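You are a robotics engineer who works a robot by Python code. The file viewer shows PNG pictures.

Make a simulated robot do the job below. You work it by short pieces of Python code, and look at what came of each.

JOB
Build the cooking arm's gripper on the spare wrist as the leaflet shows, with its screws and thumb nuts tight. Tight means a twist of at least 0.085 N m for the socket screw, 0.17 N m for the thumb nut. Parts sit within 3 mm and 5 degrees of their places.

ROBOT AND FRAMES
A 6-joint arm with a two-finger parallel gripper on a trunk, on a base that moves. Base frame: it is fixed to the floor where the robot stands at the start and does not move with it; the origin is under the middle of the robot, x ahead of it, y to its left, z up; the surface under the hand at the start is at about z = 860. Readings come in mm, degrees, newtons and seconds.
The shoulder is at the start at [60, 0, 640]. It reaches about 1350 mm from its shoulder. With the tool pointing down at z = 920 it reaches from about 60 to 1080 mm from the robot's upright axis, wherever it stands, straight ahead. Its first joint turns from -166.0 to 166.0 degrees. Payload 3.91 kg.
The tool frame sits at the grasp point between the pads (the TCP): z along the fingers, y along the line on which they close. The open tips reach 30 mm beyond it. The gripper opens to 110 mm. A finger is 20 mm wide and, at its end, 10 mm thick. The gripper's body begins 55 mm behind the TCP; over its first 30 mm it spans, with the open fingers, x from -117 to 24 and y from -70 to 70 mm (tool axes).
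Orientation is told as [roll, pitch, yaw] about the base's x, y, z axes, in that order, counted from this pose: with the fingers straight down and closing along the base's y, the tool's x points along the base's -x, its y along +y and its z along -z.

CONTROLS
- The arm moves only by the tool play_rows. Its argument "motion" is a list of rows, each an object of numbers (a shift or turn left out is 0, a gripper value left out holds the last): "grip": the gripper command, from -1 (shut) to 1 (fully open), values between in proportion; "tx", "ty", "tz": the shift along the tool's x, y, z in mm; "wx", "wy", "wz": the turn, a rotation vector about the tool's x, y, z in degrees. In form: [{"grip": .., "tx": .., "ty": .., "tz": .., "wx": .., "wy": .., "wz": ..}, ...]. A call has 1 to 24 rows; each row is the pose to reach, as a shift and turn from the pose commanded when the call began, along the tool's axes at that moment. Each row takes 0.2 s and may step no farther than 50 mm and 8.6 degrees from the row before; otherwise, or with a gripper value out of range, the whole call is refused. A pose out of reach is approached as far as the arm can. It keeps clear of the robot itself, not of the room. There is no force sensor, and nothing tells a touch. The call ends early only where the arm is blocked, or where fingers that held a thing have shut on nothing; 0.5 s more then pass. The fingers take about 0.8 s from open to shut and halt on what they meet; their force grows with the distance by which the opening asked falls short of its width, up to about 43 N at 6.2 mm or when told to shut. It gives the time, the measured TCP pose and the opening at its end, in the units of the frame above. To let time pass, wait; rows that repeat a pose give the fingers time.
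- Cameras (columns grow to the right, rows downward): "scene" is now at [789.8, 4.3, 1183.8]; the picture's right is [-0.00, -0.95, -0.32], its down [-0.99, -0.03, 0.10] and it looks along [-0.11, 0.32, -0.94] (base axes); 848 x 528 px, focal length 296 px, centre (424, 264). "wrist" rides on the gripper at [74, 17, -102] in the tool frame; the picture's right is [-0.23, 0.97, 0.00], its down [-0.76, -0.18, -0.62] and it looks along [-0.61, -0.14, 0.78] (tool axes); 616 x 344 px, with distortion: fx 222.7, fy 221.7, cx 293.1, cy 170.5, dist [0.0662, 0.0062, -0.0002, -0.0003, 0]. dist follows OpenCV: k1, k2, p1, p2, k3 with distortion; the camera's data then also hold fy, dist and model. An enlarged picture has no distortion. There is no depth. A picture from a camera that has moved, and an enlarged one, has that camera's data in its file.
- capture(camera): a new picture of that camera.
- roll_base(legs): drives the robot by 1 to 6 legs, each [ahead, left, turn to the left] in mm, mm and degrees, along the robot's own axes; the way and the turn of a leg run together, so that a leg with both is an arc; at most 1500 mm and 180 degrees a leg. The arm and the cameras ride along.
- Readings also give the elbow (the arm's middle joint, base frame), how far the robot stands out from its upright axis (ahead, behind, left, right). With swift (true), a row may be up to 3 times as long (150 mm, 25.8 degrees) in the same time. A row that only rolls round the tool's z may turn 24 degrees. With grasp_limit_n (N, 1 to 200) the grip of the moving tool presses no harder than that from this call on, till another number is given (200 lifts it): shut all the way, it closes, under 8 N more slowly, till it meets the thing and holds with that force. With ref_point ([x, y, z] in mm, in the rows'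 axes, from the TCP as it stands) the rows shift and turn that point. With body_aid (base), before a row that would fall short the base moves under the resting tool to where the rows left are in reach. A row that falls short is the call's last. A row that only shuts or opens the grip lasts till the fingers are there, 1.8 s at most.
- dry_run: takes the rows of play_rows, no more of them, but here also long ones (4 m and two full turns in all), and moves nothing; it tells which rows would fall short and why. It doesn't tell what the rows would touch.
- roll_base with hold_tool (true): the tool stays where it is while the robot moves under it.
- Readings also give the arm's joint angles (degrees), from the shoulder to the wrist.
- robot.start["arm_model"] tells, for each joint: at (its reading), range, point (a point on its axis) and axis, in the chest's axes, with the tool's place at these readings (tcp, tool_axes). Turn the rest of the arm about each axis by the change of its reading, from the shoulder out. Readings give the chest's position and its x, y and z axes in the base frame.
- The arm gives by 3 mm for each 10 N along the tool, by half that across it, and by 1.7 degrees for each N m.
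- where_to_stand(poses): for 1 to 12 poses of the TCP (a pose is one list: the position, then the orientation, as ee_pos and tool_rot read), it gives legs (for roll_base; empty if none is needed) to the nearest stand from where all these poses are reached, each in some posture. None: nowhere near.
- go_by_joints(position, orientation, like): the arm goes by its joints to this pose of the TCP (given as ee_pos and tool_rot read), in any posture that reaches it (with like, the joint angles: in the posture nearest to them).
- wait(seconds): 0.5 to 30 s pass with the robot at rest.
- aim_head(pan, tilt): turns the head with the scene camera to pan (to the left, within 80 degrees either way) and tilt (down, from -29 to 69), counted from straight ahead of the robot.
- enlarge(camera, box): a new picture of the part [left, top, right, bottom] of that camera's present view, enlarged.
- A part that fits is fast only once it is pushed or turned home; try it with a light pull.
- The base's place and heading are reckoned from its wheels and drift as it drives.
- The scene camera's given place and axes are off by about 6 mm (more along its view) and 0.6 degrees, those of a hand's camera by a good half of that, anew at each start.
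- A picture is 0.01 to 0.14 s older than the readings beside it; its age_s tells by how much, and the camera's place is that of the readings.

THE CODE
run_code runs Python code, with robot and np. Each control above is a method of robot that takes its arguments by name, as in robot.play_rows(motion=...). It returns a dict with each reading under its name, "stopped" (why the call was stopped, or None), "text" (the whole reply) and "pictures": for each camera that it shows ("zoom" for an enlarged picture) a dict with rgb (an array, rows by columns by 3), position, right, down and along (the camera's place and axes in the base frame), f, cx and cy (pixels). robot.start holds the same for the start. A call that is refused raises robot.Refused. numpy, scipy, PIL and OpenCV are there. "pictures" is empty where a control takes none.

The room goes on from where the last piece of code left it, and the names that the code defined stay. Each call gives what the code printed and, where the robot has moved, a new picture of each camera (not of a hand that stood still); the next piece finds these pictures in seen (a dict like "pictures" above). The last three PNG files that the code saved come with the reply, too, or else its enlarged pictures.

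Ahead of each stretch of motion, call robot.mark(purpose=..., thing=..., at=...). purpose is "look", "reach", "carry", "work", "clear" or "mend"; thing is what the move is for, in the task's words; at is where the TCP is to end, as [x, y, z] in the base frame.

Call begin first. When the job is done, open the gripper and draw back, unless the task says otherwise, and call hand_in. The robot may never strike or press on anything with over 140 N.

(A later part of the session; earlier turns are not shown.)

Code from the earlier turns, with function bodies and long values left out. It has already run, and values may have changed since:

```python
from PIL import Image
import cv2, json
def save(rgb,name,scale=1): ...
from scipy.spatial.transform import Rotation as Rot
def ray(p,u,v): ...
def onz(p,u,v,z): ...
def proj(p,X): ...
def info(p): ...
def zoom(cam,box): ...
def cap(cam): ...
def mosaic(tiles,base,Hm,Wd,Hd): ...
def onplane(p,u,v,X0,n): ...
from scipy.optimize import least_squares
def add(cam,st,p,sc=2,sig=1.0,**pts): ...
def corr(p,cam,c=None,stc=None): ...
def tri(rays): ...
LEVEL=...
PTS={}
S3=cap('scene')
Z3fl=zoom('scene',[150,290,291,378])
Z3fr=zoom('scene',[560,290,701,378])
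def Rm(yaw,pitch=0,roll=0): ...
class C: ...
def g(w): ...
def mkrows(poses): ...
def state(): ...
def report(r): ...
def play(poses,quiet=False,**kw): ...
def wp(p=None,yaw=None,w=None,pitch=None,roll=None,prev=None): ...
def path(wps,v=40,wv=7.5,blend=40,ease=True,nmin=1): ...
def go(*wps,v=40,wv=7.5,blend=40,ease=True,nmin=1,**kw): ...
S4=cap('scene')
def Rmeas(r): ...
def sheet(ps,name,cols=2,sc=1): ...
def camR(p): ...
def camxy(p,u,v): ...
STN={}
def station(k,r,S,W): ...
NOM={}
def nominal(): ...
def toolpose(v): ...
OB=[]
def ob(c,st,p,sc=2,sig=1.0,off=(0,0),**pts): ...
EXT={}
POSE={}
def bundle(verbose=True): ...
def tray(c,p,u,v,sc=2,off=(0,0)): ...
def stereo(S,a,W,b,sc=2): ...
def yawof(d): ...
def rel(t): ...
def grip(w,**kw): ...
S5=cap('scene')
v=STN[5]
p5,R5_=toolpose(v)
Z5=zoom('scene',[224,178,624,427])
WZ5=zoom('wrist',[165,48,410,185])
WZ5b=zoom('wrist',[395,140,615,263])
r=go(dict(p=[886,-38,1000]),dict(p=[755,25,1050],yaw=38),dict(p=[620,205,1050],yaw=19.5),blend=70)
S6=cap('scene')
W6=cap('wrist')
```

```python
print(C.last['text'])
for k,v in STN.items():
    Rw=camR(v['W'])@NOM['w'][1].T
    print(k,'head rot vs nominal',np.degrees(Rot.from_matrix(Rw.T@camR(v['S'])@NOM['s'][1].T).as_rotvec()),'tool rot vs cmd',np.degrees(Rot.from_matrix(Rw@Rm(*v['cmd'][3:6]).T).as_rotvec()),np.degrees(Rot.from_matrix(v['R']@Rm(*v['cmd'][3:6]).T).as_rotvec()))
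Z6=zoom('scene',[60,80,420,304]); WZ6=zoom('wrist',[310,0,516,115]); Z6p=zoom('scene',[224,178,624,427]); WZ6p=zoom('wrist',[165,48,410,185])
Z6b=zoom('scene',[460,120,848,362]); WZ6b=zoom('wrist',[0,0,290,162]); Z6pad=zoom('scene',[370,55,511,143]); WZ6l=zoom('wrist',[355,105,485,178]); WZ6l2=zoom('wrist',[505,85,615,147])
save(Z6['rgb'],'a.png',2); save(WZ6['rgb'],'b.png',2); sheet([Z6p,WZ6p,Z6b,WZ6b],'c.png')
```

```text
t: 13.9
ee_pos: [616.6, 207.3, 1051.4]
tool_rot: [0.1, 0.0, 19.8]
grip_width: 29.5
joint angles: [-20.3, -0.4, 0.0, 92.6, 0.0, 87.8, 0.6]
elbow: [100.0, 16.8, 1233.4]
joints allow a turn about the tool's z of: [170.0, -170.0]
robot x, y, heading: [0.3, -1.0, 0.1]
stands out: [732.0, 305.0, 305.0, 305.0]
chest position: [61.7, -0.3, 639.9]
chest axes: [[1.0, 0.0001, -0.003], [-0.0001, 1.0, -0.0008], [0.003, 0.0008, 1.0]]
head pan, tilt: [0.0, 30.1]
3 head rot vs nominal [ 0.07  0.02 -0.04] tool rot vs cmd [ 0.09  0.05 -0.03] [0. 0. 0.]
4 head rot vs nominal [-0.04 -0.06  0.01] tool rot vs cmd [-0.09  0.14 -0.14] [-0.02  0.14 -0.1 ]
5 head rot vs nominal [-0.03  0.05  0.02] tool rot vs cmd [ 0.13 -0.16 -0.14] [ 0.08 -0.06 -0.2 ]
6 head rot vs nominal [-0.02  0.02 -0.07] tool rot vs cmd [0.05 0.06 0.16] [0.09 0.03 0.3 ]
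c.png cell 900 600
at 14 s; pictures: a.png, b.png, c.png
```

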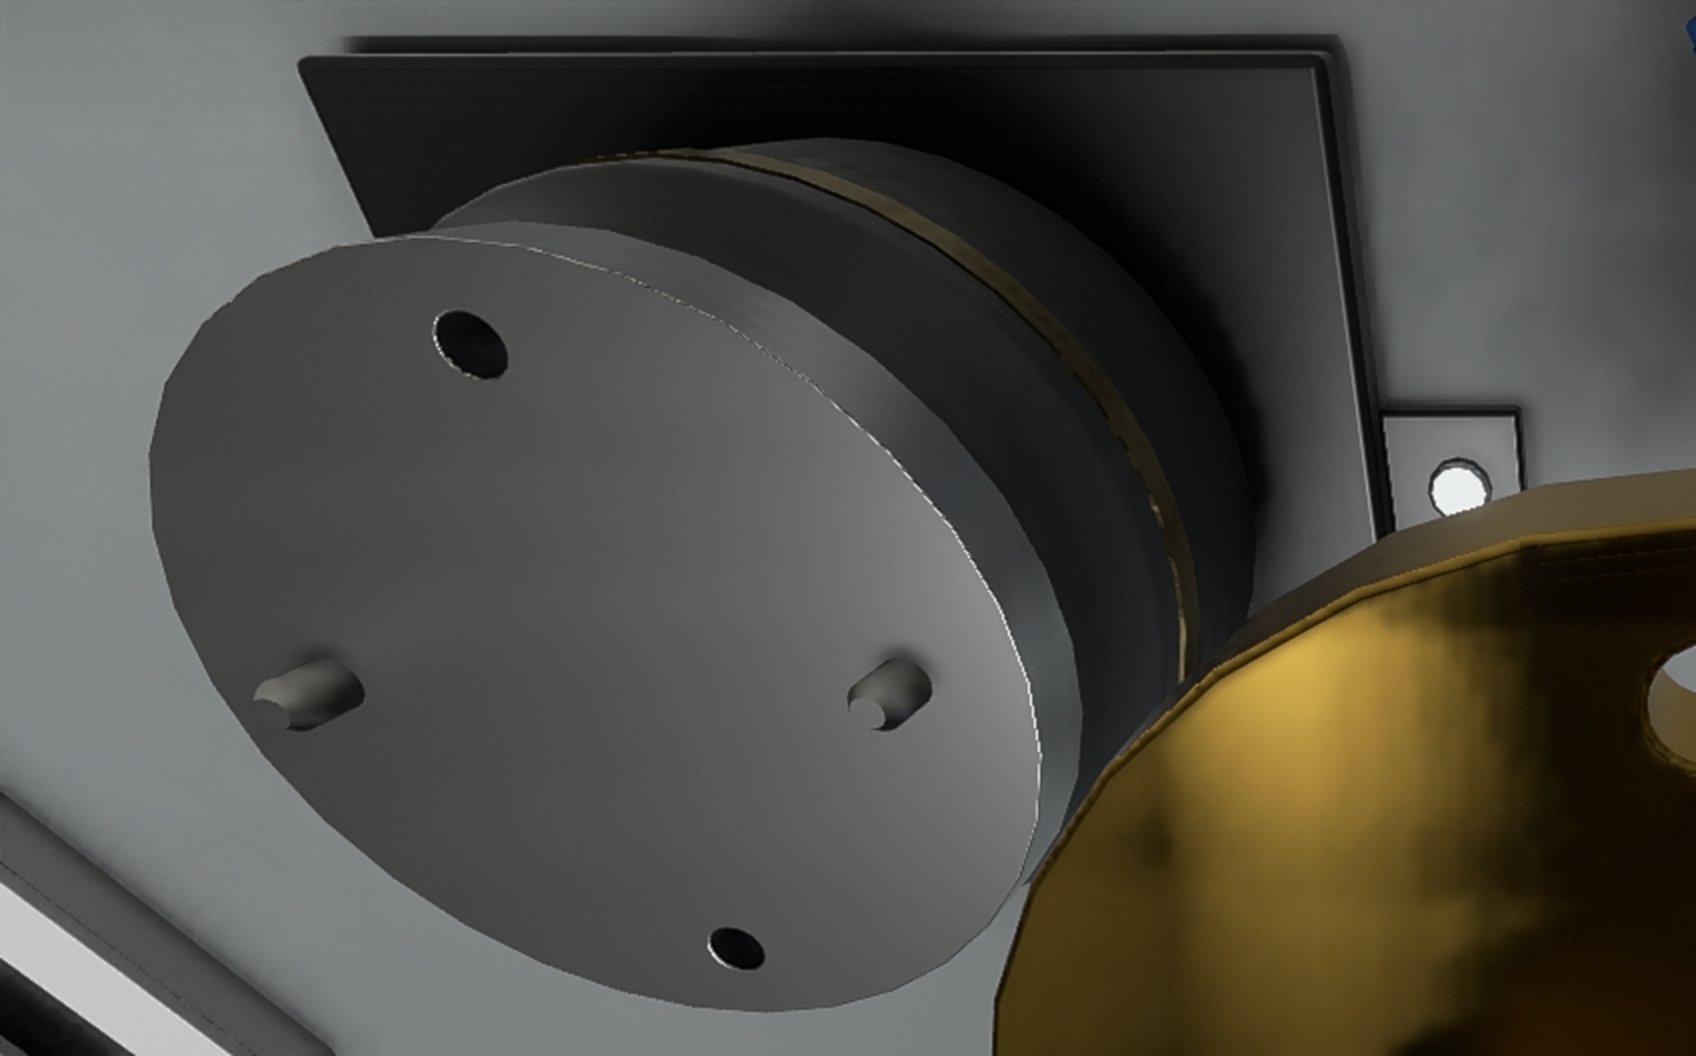

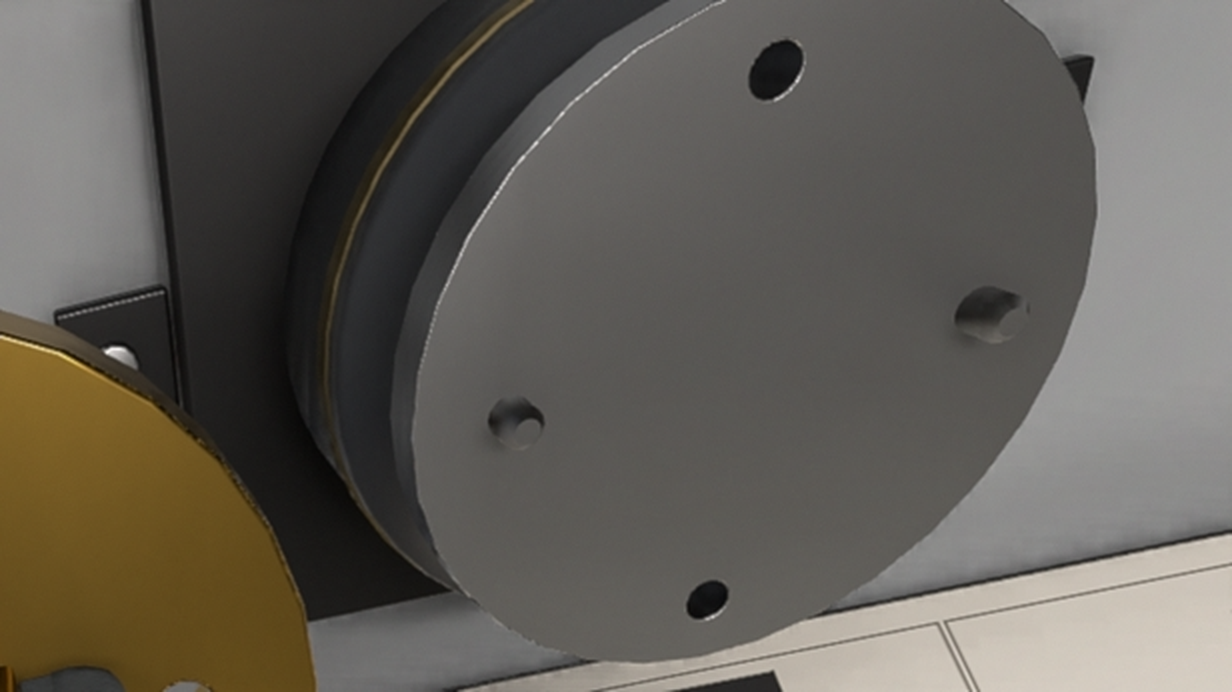

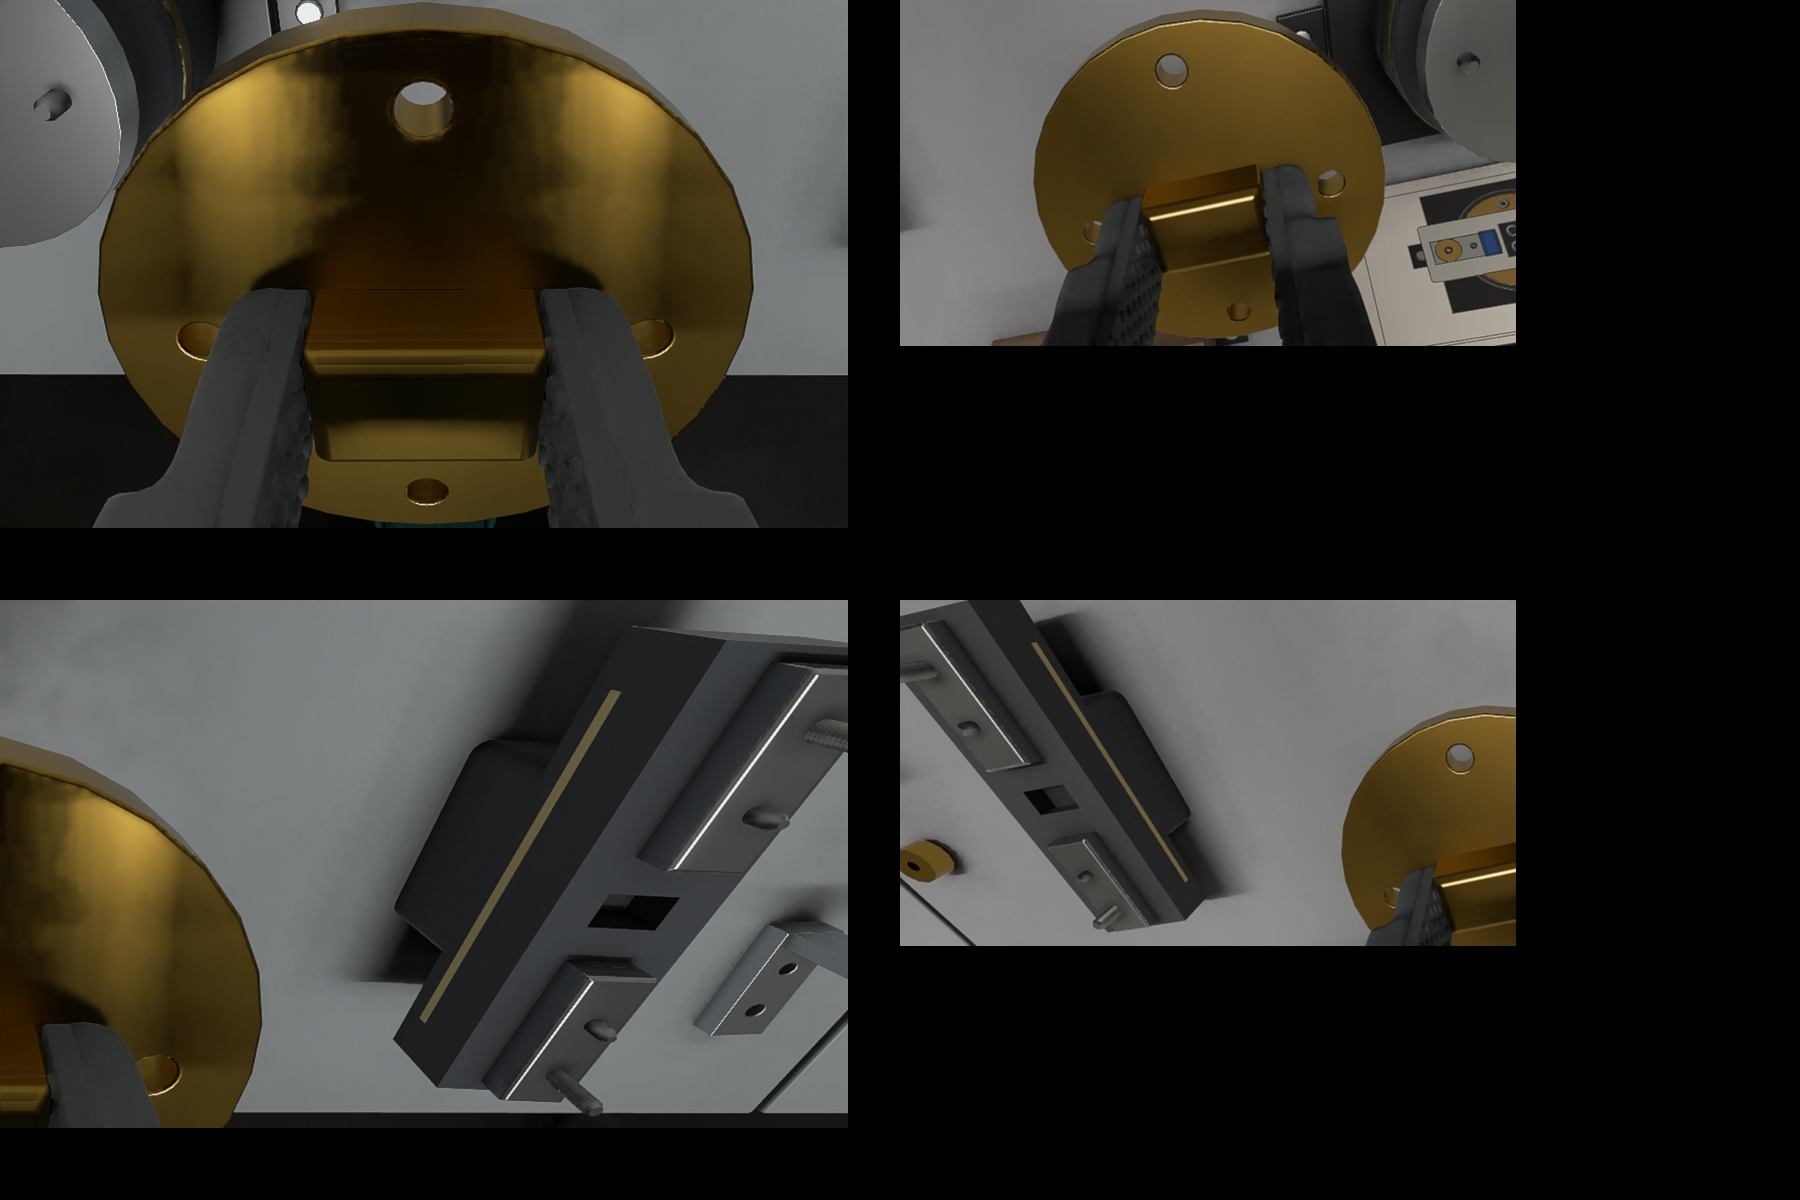

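```python
def crop(p,box,k):
    x0,y0,x1,y1=box; a=np.array(Image.fromarray(p['rgb'][y0:y1,x0:x1]).resize(((x1-x0)*k,(y1-y0)*k),Image.BICUBIC))
    q=dict(p); q.update(rgb=a,f=p['f']*k,cx=(p['cx']-x0)*k,cy=(p['cy']-y0)*k)
    if 'fy' in p: q['fy']=p['fy']*k
    return q
def gam(p,gm=0.6):
    q=dict(p); q['rgb']=(255*(p['rgb']/255.)**gm).astype(np.uint8); return q
cs=[gam(crop(S,(24,300,824,440),2)) for S in (S3,S4,S5,S6)]
sheet(cs,'a.png',cols=1)
```

```text
a.png cell 1600 300
at 14 s; pictures: a.png
```

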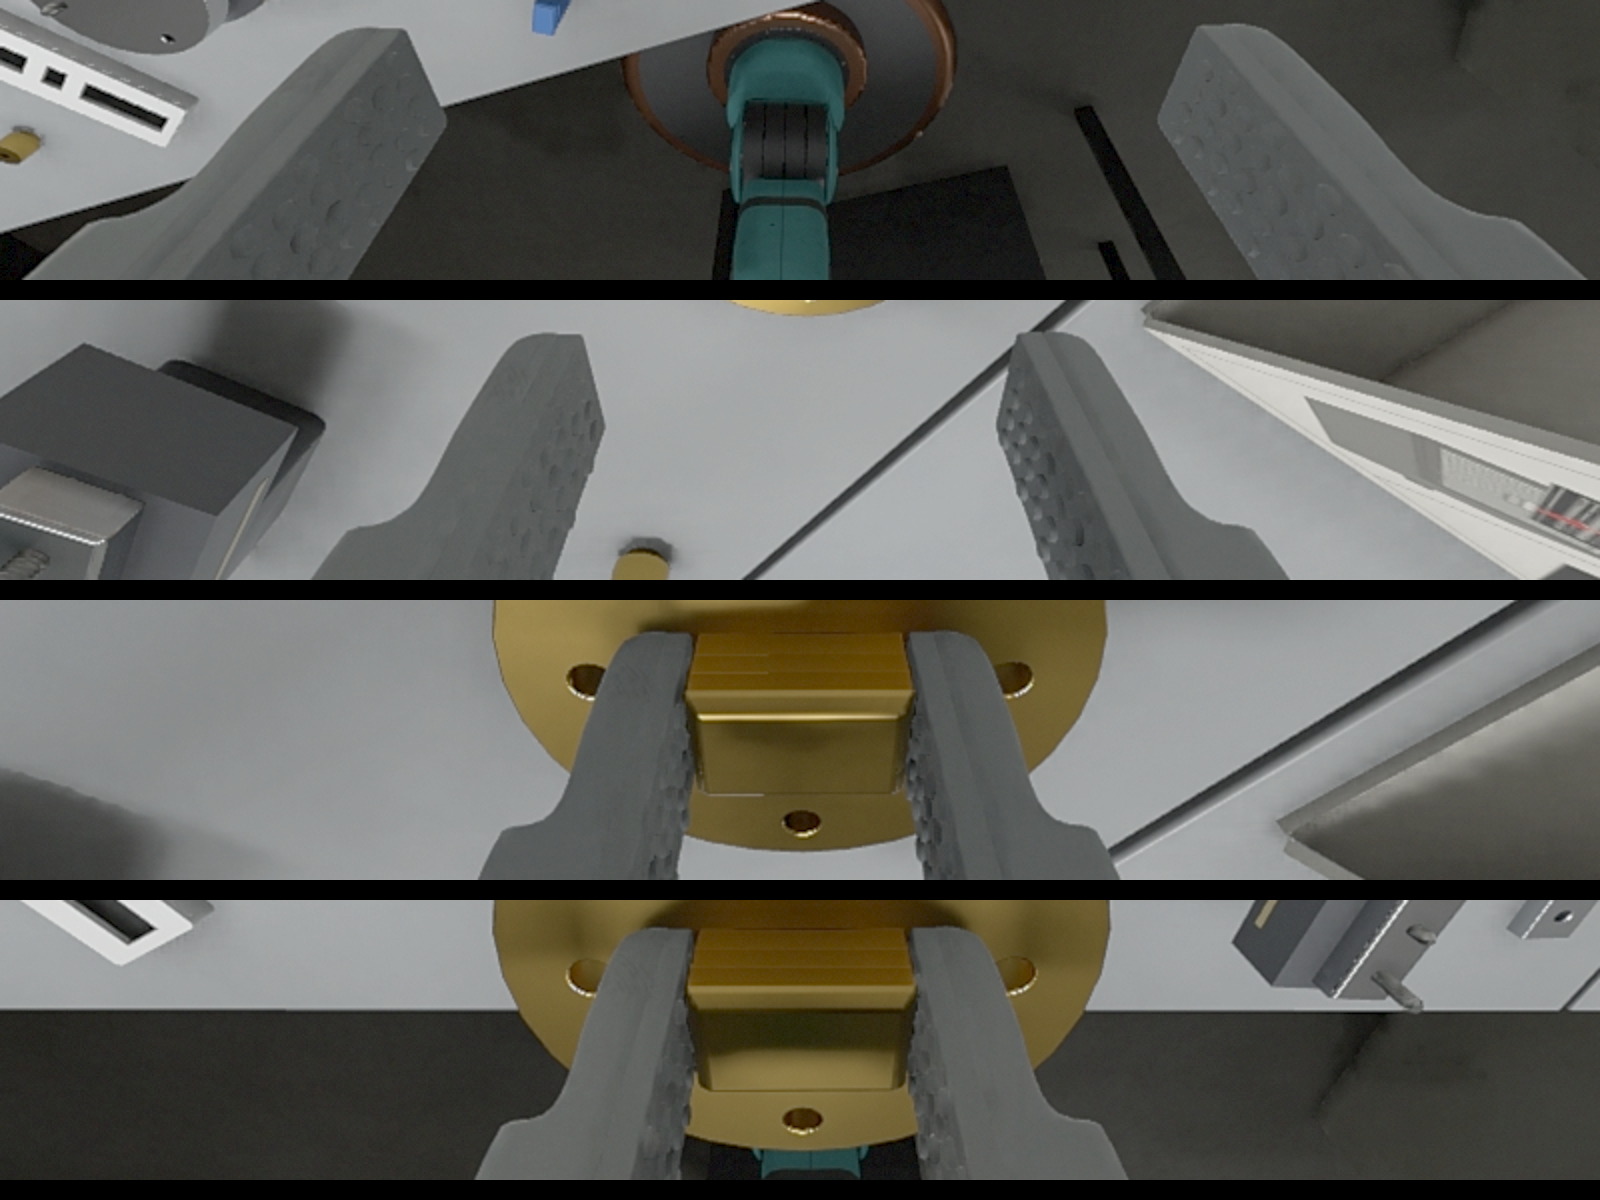

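```python
FING=[]  # st, key, side, xy, sigma
WID={3:109.9,4:60.0,5:29.5,6:29.5}
def fing(st,p,sc=2,off=(0,0),sig=0.0015,**pts):
    for n,(u,v) in pts.items(): FING.append((st,n[:-1],1 if n[-1]=='L' else -1,camxy(p,(u-off[0])/sc,(v-off[1])/sc),sig*(1.6 if n[0]=='s' else 1)))
fing(3,Z3fl,1,nL=(463,147),fL=(586,425)); fing(3,Z3fr,1,nR=(381,139),fR=(257,420)); fing(3,cs[0],1,sig=.003,sL=(90,222),sR=(1517,219))
fing(4,cs[1],1,(0,300),sig=.002,nL=(582,335),nR=(1017,334),fL=(606,427),fR=(996,428),sL=(350,529),sR=(1250,527))
fing(5,Z5,2,nL=(614,590),nR=(1079,589),sL=(228,999),sR=(1467,997)); fing(6,Z6p,1,nL=(308,290.5),nR=(541,290),sL=(113,493),sR=(738,492))
ob('s',6,Z6,sig=.6,flF=(471,345.5),flN=(736,948.5),wbolt=(1459,490),pinR=(867,713),pinL=(271,713))
ob('w',6,WZ6,sig=.6,flN=(777,70),flF=(707.5,600),pinR=(528,431),pinL=(1014,319))
ob('s',6,Z6p,sc=1,sig=.8,hA6=(423,110),hC6=(427,492),hD6=(202,340),hB6=(648.5,338))
ob('w',6,WZ6p,sc=1,off=(900,0),sig=.6,hC6=(1171.7,71),hD6=(1331,183.5),hA6=(1238.5,311.5),hB6=(1094.5,232.5))
ob('s',6,Z6b,sc=1,off=(0,600),bFL=(726,640),bNL=(438,1087),sFL=(610,894),sNL=(587,927),sNR=(654,930),f1NL=(712,1035))
ob('w',6,WZ6b,sc=1,off=(900,600),bFL=(1186,920),sFL=(1080,809),sNL=(1064,785),sNR=(1023,791),nut1=(913,866))
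LEVEL.append(['pinR','pinL'])
SOFF={}; FM={}
def bundle(verbose=True,last=6):
    nominal()
    names=sorted({o[2] for o in OB}); names=[n for n in names if len({(o[0],o[1]) for o in OB if o[2]==n})>=2]
    obs=[o for o in OB if o[2] in names]; sts=sorted({o[1] for o in obs}); cams=['s','w','s0','s1','s2']
    TP=[toolpose(STN[k]) for k in sts]; Tp=np.array([t[0] for t in TP]); TR=np.array([t[1] for t in TP])
    Np=np.array([NOM[c][0] for c in cams]); NR=np.array([NOM[c][1] for c in cams])
    ci=np.array([cams.index(o[0]) for o in obs]); si=np.array([sts.index(o[1]) for o in obs]); ni=np.array([names.index(o[2]) for o in obs])
    xy=np.array([o[3] for o in obs]); w=1/np.array([o[4] for o in obs]); ns=len(sts); B=36+9*ns
    FG=[f for f in FING if f[0] in sts]; fs=np.array([sts.index(f[0]) for f in FG]); fk=np.array(['nfs'.index(f[1]) for f in FG]); fsg=np.array([f[2] for f in FG]); fxy=np.array([f[3] for f in FG]); fw=1/np.array([f[4] for f in FG]); fwid=np.array([WID[f[0]] for f in FG])
    rv=lambda a: Rot.from_rotvec(np.radians(a)).as_matrix()
    def unpack(x):
        c=x[:30].reshape(5,6); st=x[36:B].reshape(ns,9)
        return c,st,Np+np.einsum('nij,nj->ni',NR,c[:,:3]),NR@rv(c[:,3:]),Tp+st[:,:3],rv(st[:,3:6])@TR,x[B:].reshape(-1,3)
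    LV=[[names.index(n) for n in gp if n in names] for gp in LEVEL]
    def res(x):
        c,st,Ep,ER,Sp,SR,X=unpack(x)
        Xt=np.einsum('nji,nj->ni',SR[si],X[ni]-Sp[si]); d=np.einsum('nji,nj->ni',ER[ci],Xt-Ep[ci]-st[si,6:]*(ci==0)[:,None])
        r=[((d[:,:2]/d[:,2:]-xy)*w[:,None]).ravel(),c[0]/[4,4,7,.5,.5,.5],c[1]/[2.5,2.5,4,.3,.3,.3],((c[2:]-c[0])/[1,1,1,.12,.12,.12]).ravel(),(st/[.45,.45,.45,.05,.05,.05,.6,.6,.6]).ravel()]
        tip=x[30:33]; r.append((tip-[9.8,0.3,29.8])/[1.5,.7,.5]); r.append((x[33:36]-[-10,20,0])/20)
        F=np.array([tip*[-1,1,1],tip,x[33:36]])[fk].copy(); F[:,1]=(F[:,1]+fwid/2)*fsg
        dd=(F-Ep[0]-st[fs,6:])@ER[0]; r.append(((dd[:,:2]/dd[:,2:]-fxy)*fw[:,None]).ravel())
        for gp in LV:
            if len(gp)>1: z=X[gp,2]; r.append((z-z.mean())/0.1)
        return np.concatenate(r)
    x0=np.zeros(B+3*len(names)); x0[30:36]=[10,0,30,-10,20,0]
    c,st,Ep,ER,Sp,SR,X=unpack(x0)
    for j,n in enumerate(names):
        rs=[]
        for i in np.where(ni==j)[0]:
            d=SR[si[i]]@ER[ci[i]]@np.append(xy[i],1); rs.append((Sp[si[i]]+SR[si[i]]@Ep[ci[i]],d/np.linalg.norm(d)))
        x0[B+3*j:B+3+3*j]=tri(rs)[0]
    sol=least_squares(res,x0); sol=least_squares(res,sol.x,loss='soft_l1',f_scale=2,max_nfev=10)
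    sd=np.sqrt(np.diag(np.linalg.pinv(sol.jac.T@sol.jac)))
    c,st,Ep,ER,Sp,SR,X=unpack(sol.x)
    for k,cc in enumerate(cams): EXT[cc]=(Ep[k],ER[k])
    for k,ss in enumerate(sts): POSE[ss]=(Sp[k],SR[k]); SOFF[ss]=st[k,6:]
    for n,x in zip(names,X): PTS[n]=x
    FM.update(n=sol.x[30:33]*[-1,1,1],f=sol.x[30:33],s=sol.x[33:36])
    rr=sol.fun[:2*len(obs)].reshape(-1,2)
    print('rms %.2f'%np.sqrt((rr**2).mean()),'tip',sol.x[30:36]); print('s',Ep[0],c[0],sd[:6]); print('w',Ep[1],c[1],sd[6:12])
    for ss,q in list(zip(sts,st))[-last:]: print(' st',ss,q,'pose-cmd',POSE[ss][0]-STN[ss]['cmd'][:3])
    for o,r_ in zip(obs,rr):
        if np.abs(r_).max()>2.4: print('  out',o[:3],r_)
    for n,x,e in zip(names,X,sd[B:].reshape(-1,3)):
        if verbose is True or (verbose and n in verbose): print(n,x,e)
bundle(['flF','flN','pinR','pinL','wbolt','sc1','sc2','kbNR','hA'])
def intool(st,X): return POSE[st][1].T@((PTS[X] if isinstance(X,str) else X)-POSE[st][0])
for k in ('hA6','hB6','hC6','hD6','flF','flN','pinR','pinL'): print(k,intool(6,k))
for k in ('hA5','hB5','hC5','hD5'): print(k,intool(5,k))
print(yawof(PTS['flF']-PTS['flN']),yawof(PTS['pinL']-PTS['pinR']),np.linalg.norm(PTS['flF']-PTS['flN']),np.linalg.norm(PTS['pinL']-PTS['pinR']))
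```

```text
rms 0.43 tip [  9.48   0.73  29.52 -10.85  13.71  -0.1 ]
s [-64.62  -0.64 -34.61] [ 0.38 -5.67 -3.31 -0.77 -0.33  0.18] [0.31 0.39 0.56 0.06 0.07 0.04]
w [  71.92   19.47 -103.54] [ 3.18  2.8   0.04  0.05  0.1  -0.01] [0.18 0.64 0.46 0.08 0.05 0.07]
 st 3 [-0.52  0.34 -0.54 -0.02  0.03  0.03  0.5   0.22  0.07] pose-cmd [-0.64  0.88 -1.03]
 st 4 [ 0.19 -0.18  0.58  0.02  0.   -0.   -0.75  0.08  0.13] pose-cmd [-2.93 -1.23  0.25]
 st 5 [ 0.53 -0.06 -0.13 -0.   -0.01 -0.01 -0.66  0.06  0.06] pose-cmd [-2.06  1.43 -0.32]
 st 6 [-0.2  -0.07  0.11  0.01  0.01 -0.02  0.11  0.25  0.01] pose-cmd [-3.15  1.49  1.42]
flF [611.82 335.41 942.12] [0.58 0.55 0.72]
flN [544.09 311.41 942.12] [0.64 0.54 0.72]
hA [907.65  -8.36 869.86] [0.37 0.38 0.72]
kbNR [819.89  75.17 860.14] [0.37 0.37 0.74]
pinL [566.99 353.74 949.86] [0.64 0.59 0.73]
pinR [588.49 293.28 949.9 ] [0.59 0.49 0.73]
sc1 [803.15 196.79 913.57] [0.42 0.47 0.72]
sc2 [816.49 159.06 913.55] [0.41 0.43 0.71]
wbolt [605.62 246.21 867.23] [0.6  0.51 0.74]
hA6 [-34.62   0.09  31.55]
hB6 [  1.37 -32.25  31.53]
hC6 [37.35 -0.06 31.11]
hD6 [ 1.32 32.18 31.32]
flF [-38.83 122.86 109.5 ]
flN [ 33.03 123.12 109.54]
pinR [ -2.65  91.09 101.68]
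pinL [ -2.81 155.25 101.83]
hA5 [-34.53   0.12  31.44]
hB5 [  1.39 -32.26  31.49]
hC5 [37.32 -0.02 31.18]
hD5 [ 1.38 32.17 31.22]
19.51565273504623 109.57961195166797 71.85915914194061 64.16932353571332
at 14 s; pictures: none, as the robot has not moved
```

```python
t1=rel([-4.2,123.05,10]); t2=rel([-4.2,123.05,55])
robot.mark(purpose='carry',thing='adapter plate',at=rel([-4.2,123.05,68]).tolist())
r=go(dict(p=t1,yaw=19.35),dict(p=t2),v=28,blend=40)
def snap(k):
    S=cap('scene'); W=cap('wrist'); station(k,C.last,S,W); WID[k]=C.last['grip_width']; nominal(); p,R=toolpose(STN[k]); POSE[k]=(p,R)
    print('st',k,'pose',p,'pose-cmd',p-C.p,'rot-cmd',np.degrees(Rot.from_matrix(R@Rm(*C.e).T).as_rotvec()),'joints',C.last['joint angles']); return S,W
S7,W7=snap(7)
Z7=zoom('scene',[184,130,664,429]); WZ7=zoom('wrist',[150,30,430,186])
save(Z7['rgb'],'a.png',2); save(WZ7['rgb'],'b.png',2)
```

```text
t 16.0 cmd [582.88 322.39 995.  ] [ 0.    0.   19.35] | meas [581.8, 323.2, 994.6] [-0.2, 0.2, 19.2] d [-1.08  0.81 -0.4 ] grip 29.5 j7 12.7 stopped None
st 7 pose [582.02 323.51 994.6 ] pose-cmd [-0.87  1.11 -0.4 ] rot-cmd [-0.21  0.05 -0.11] joints [-31.9, 1.5, 0.0, 96.3, -0.2, 82.2, 12.7]
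at 16 s; pictures: scene, wrist, a.png, b.png
```

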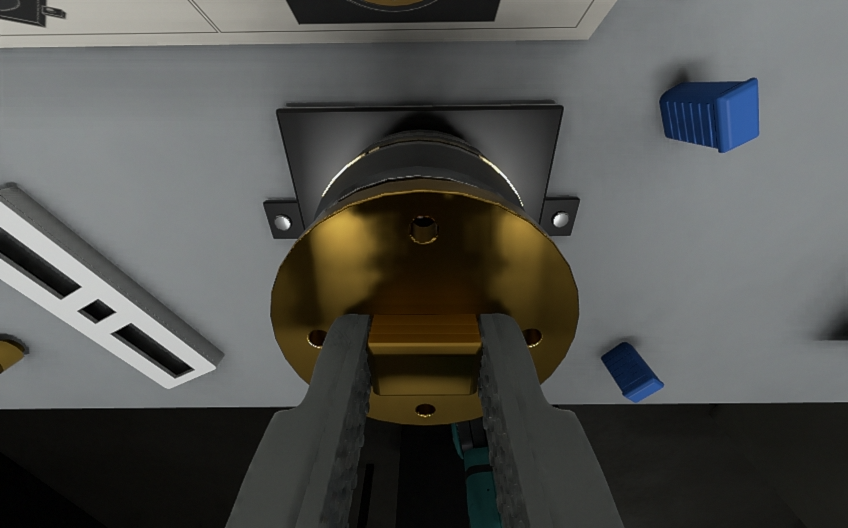

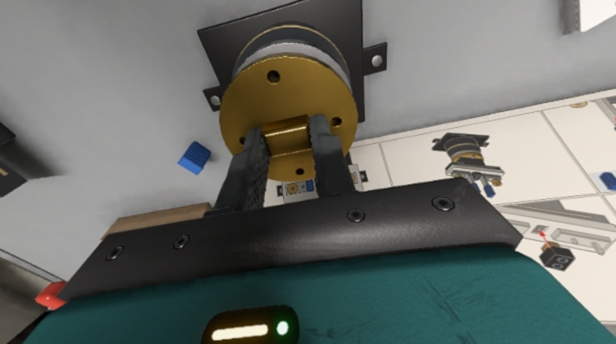

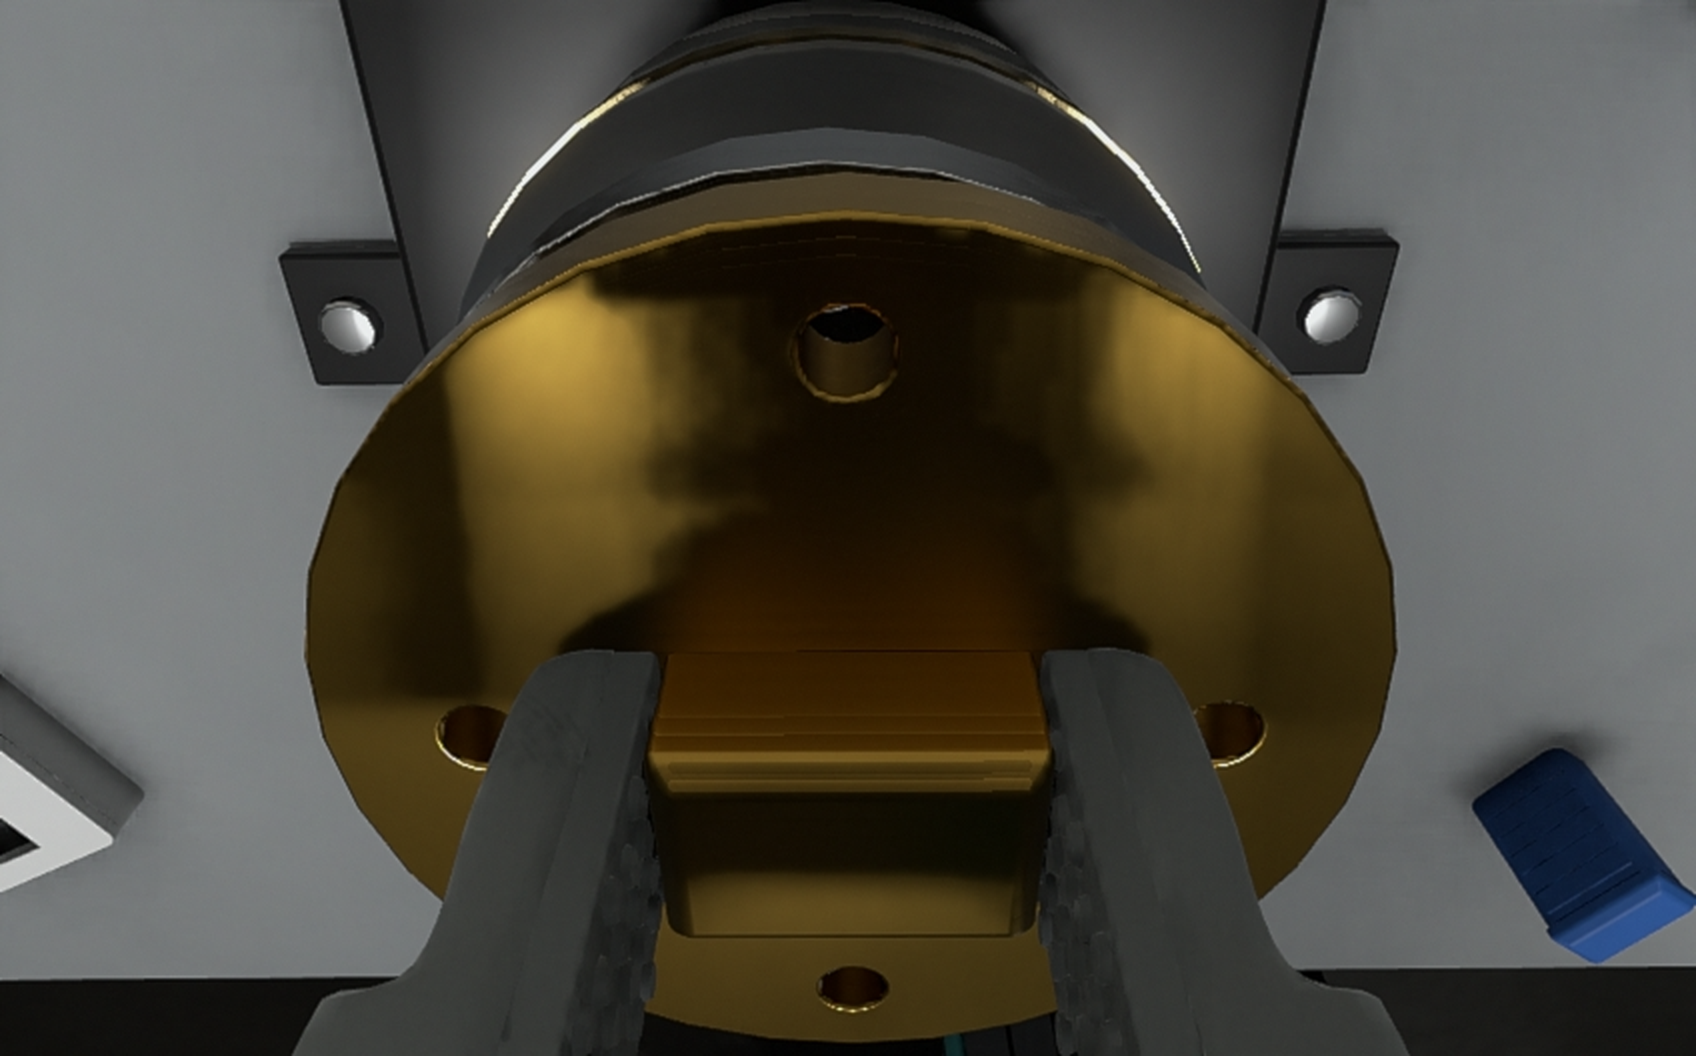

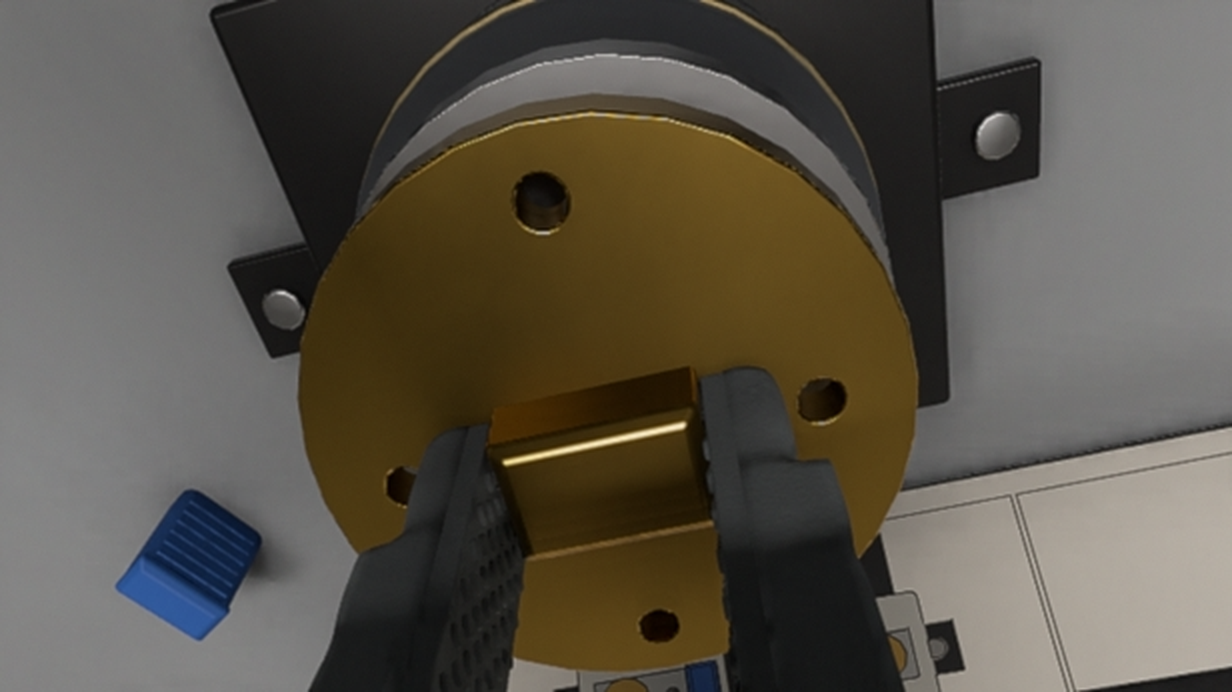

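```python
ob('s',7,Z7,sig=.7,wbolt=(1332,317),wboltL=(348,327),hA7=(846,353),hC7=(853,989.5))
ob('w',7,WZ7,sig=.6,wbolt=(283.5,310),wboltL=(998,136),hC7=(541.5,203),hA7=(658.5,626))
fing(7,Z7,2,nL=(655,654),nR=(1043,652),sL=(327,995),sR=(1375,992))
LEVEL.append(['wbolt','wboltL'])
bundle(['flF','flN','wbolt','wboltL'])
for k in ('hA7','hC7','flF','flN','pinR','pinL','wbolt','wboltL'): print(k,intool(7,k))
def tcam(c,p,st=None):
    q=dict(p); o,R=EXT[c]
    if c=='s' and st in SOFF: o=o+SOFF[st]
    q.update(position=o,right=R[:,0],down=R[:,1],along=R[:,2]); return q
def wcam(c,p,st):
    q=tcam(c,p,st); P,R=POSE[st]
    q.update(position=P+R@q['position'],right=R@q['right'],down=R@q['down'],along=R@q['along']); return q
def circ(c,r,n=64): a=np.linspace(0,2*np.pi,n+1); return np.array(c)+r*np.stack([np.cos(a),np.sin(a),0*a],1)
def draw(q,lines,name,sc=2,gm=0.8):
    im=cv2.resize(gam(q,gm)['rgb'],None,fx=sc,fy=sc,interpolation=cv2.INTER_CUBIC)
    for i,l in enumerate(lines):
        col=(0,255,0)
        if isinstance(l,tuple): l,col=l
        uv=proj(q,l)*sc-0.5
        if len(uv)==1: cv2.circle(im,tuple(int(v) for v in (uv[0]*16).round()),3*16,col,1,cv2.LINE_AA,4)
        else: cv2.polylines(im,[(uv*16).round().astype(np.int32)],False,col,1,cv2.LINE_AA,4)
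    if name: Image.fromarray(im).save(name)
    return dict(rgb=im)
WC=(PTS['flF']+PTS['flN'])/2
ls=[circ(WC,46),circ(PTS['flF'],3.2),circ(PTS['flN'],3.2)]
draw(wcam('s',Z7,7),ls,'a.png'); draw(wcam('w',WZ7,7),ls,'b.png');
Z7pad1=zoom('scene',[630,60,800,166]); Z7pad2=zoom('scene',[560,328,701,416]); WZ7pad1=zoom('wrist',[143,128,246,186]); Z7cov=zoom('scene',[0,170,370,400])
```

```text
rms 0.43 tip [  9.48   0.72  29.54 -10.72  13.81  -0.03]
s [-64.59  -0.61 -34.61] [ 0.37 -5.66 -3.15 -0.77 -0.33  0.2 ] [0.28 0.37 0.55 0.06 0.06 0.04]
w [  71.99   19.46 -103.57] [ 3.    2.77 -0.17  0.09  0.07  0.  ] [0.17 0.62 0.44 0.08 0.05 0.07]
 st 3 [-0.5   0.34 -0.49 -0.02  0.03  0.03  0.5   0.17  0.07] pose-cmd [-0.69  0.83 -0.98]
 st 4 [ 0.2  -0.17  0.49  0.02  0.   -0.   -0.77  0.03  0.11] pose-cmd [-2.92 -1.32  0.16]
 st 5 [ 0.53 -0.11 -0.2  -0.   -0.01 -0.01 -0.71  0.01  0.  ] pose-cmd [-2.06  1.29 -0.4 ]
 st 6 [-0.19  0.13  0.07  0.02  0.01 -0.02  0.08  0.2  -0.03] pose-cmd [-3.2   1.62  1.38]
 st 7 [-0.03 -0.18  0.13 -0.    0.   -0.    0.2   0.24  0.19] pose-cmd [-0.9   0.94 -0.27]
flF [611.79 335.62 941.99] [0.47 0.43 0.7 ]
flN [544.   311.62 941.99] [0.52 0.42 0.69]
wbolt [605.52 246.4  866.99] [0.45 0.38 0.65]
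wboltL [550.73 401.02 866.98] [0.56 0.52 0.66]
hA7 [-34.6    0.11  31.51]
hC7 [37.27 -0.04 31.16]
flF [-32.29   1.95  52.67]
flN [39.62  1.63 52.81]
pinR [  3.67 -30.18  45.05]
pinL [ 4.03 34.03 44.87]
wbolt [  2.88 -79.98 128.  ]
wboltL [  3.65  84.06 127.49]
at 16 s; pictures: a.png, b.png
```

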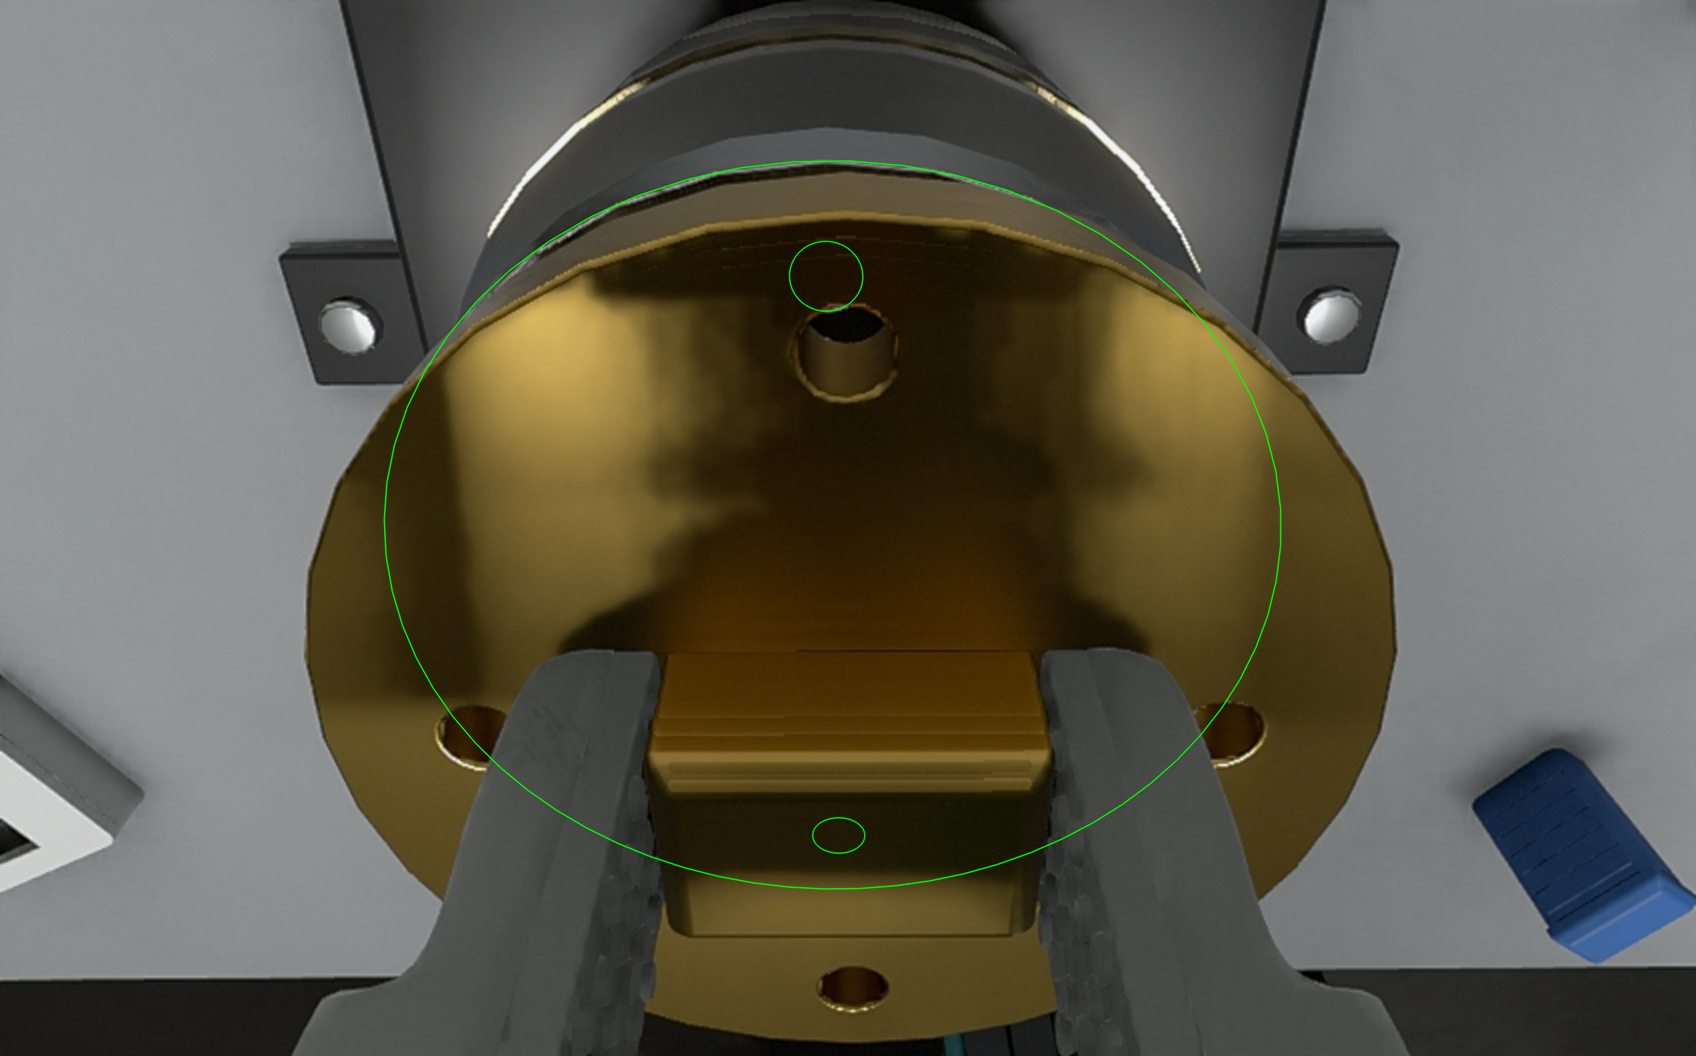

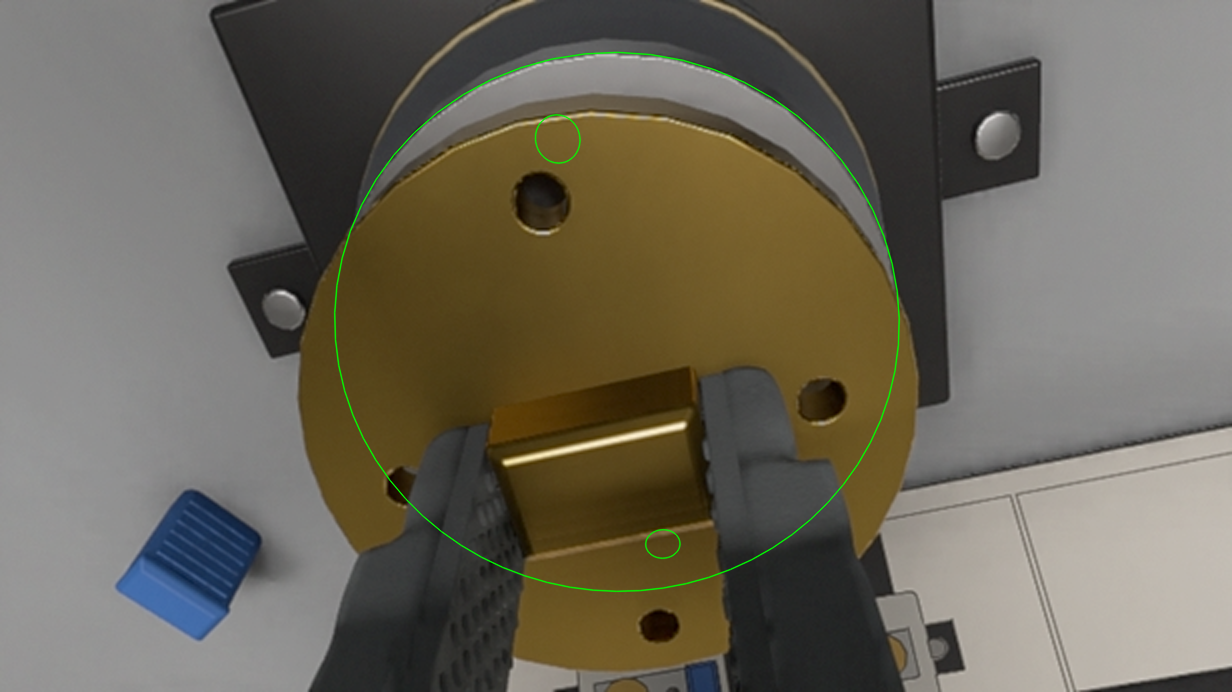

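```python
r=play([wp(p=rel([1.5,1.1,0.6]),yaw=19.5),wp(p=rel([2.37,1.8,1.8]),yaw=19.55),wp(p=rel([2.37,1.8,3.0]),yaw=19.55)])
S8,W8=snap(8)
Z8=zoom('scene',[184,130,664,429]); WZ8=zoom('wrist',[150,30,430,186])
def track(p0,p1,uv,sc=2,h=22,s=40):
    a=cv2.cvtColor(p0['rgb'],cv2.COLOR_RGB2GRAY).astype(np.float32); b=cv2.cvtColor(p1['rgb'],cv2.COLOR_RGB2GRAY).astype(np.float32)
    c=(uv[0]/sc-.5,uv[1]/sc-.5)
    T=cv2.getRectSubPix(a,(2*h+1,2*h+1),c); I=cv2.getRectSubPix(b,(2*(h+s)+1,2*(h+s)+1),c)
    M=cv2.matchTemplate(I,T,cv2.TM_CCOEFF_NORMED); j,i=np.unravel_index(M.argmax(),M.shape)
    sub=lambda l,m,r_: 0.5*(l-r_)/(l-2*m+r_)
    di=sub(*M[j,i-1:i+2]) if 0<i<2*s else 0; dj=sub(*M[j-1:j+2,i]) if 0<j<2*s else 0
    return (uv[0]+sc*(i+di-s),uv[1]+sc*(j+dj-s))
def tray(c,p,u,v,sc=2,off=(0,0),st=None):
    q=tcam(c,p,st); return ray(q,(u-off[0])/sc,(v-off[1])/sc)
def stereo(S,a,W,b,sc=2,st=None,scw=None,offs=(0,0),offw=(0,0)):
    X,e=tri([tray('s',S,*a,sc=sc,st=st,off=offs),tray('w',W,*b,sc=scw or sc,off=offw)]); return np.append(X,2*e[0])
for a,b in (((1332,317),(283.5,310)),((348,327),(998,136))):
    print(stereo(Z7,a,WZ7,b,st=7)-stereo(Z8,track(Z7,Z8,a),WZ8,track(WZ7,WZ8,b,h=12),st=7))
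print(track(Z7,Z8,(655,680)))
sheet([Z8,WZ8],'a.png')
```

```text
t 17.0 cmd [580.05 323.31 992.  ] [ 0.    0.   19.55] | meas [577.1, 325.1, 991.4] [-0.2, 0.2, 19.2] d [-2.95  1.79 -0.6 ] grip 29.5 j7 13.0 stopped None
st 8 pose [577.67 325.07 991.31] pose-cmd [-2.38  1.77 -0.69] rot-cmd [-0.26  0.1  -0.3 ] joints [-32.2, 1.3, 0.0, 96.9, -0.2, 81.8, 13.0]
[ 3.31  2.71  3.38 -0.04]
[ 3.32  2.9   3.45 -0.07]
(np.float64(654.7162739932537), np.float64(679.9730338510126))
a.png cell 900 600
at 17 s; pictures: scene, wrist, a.png
```

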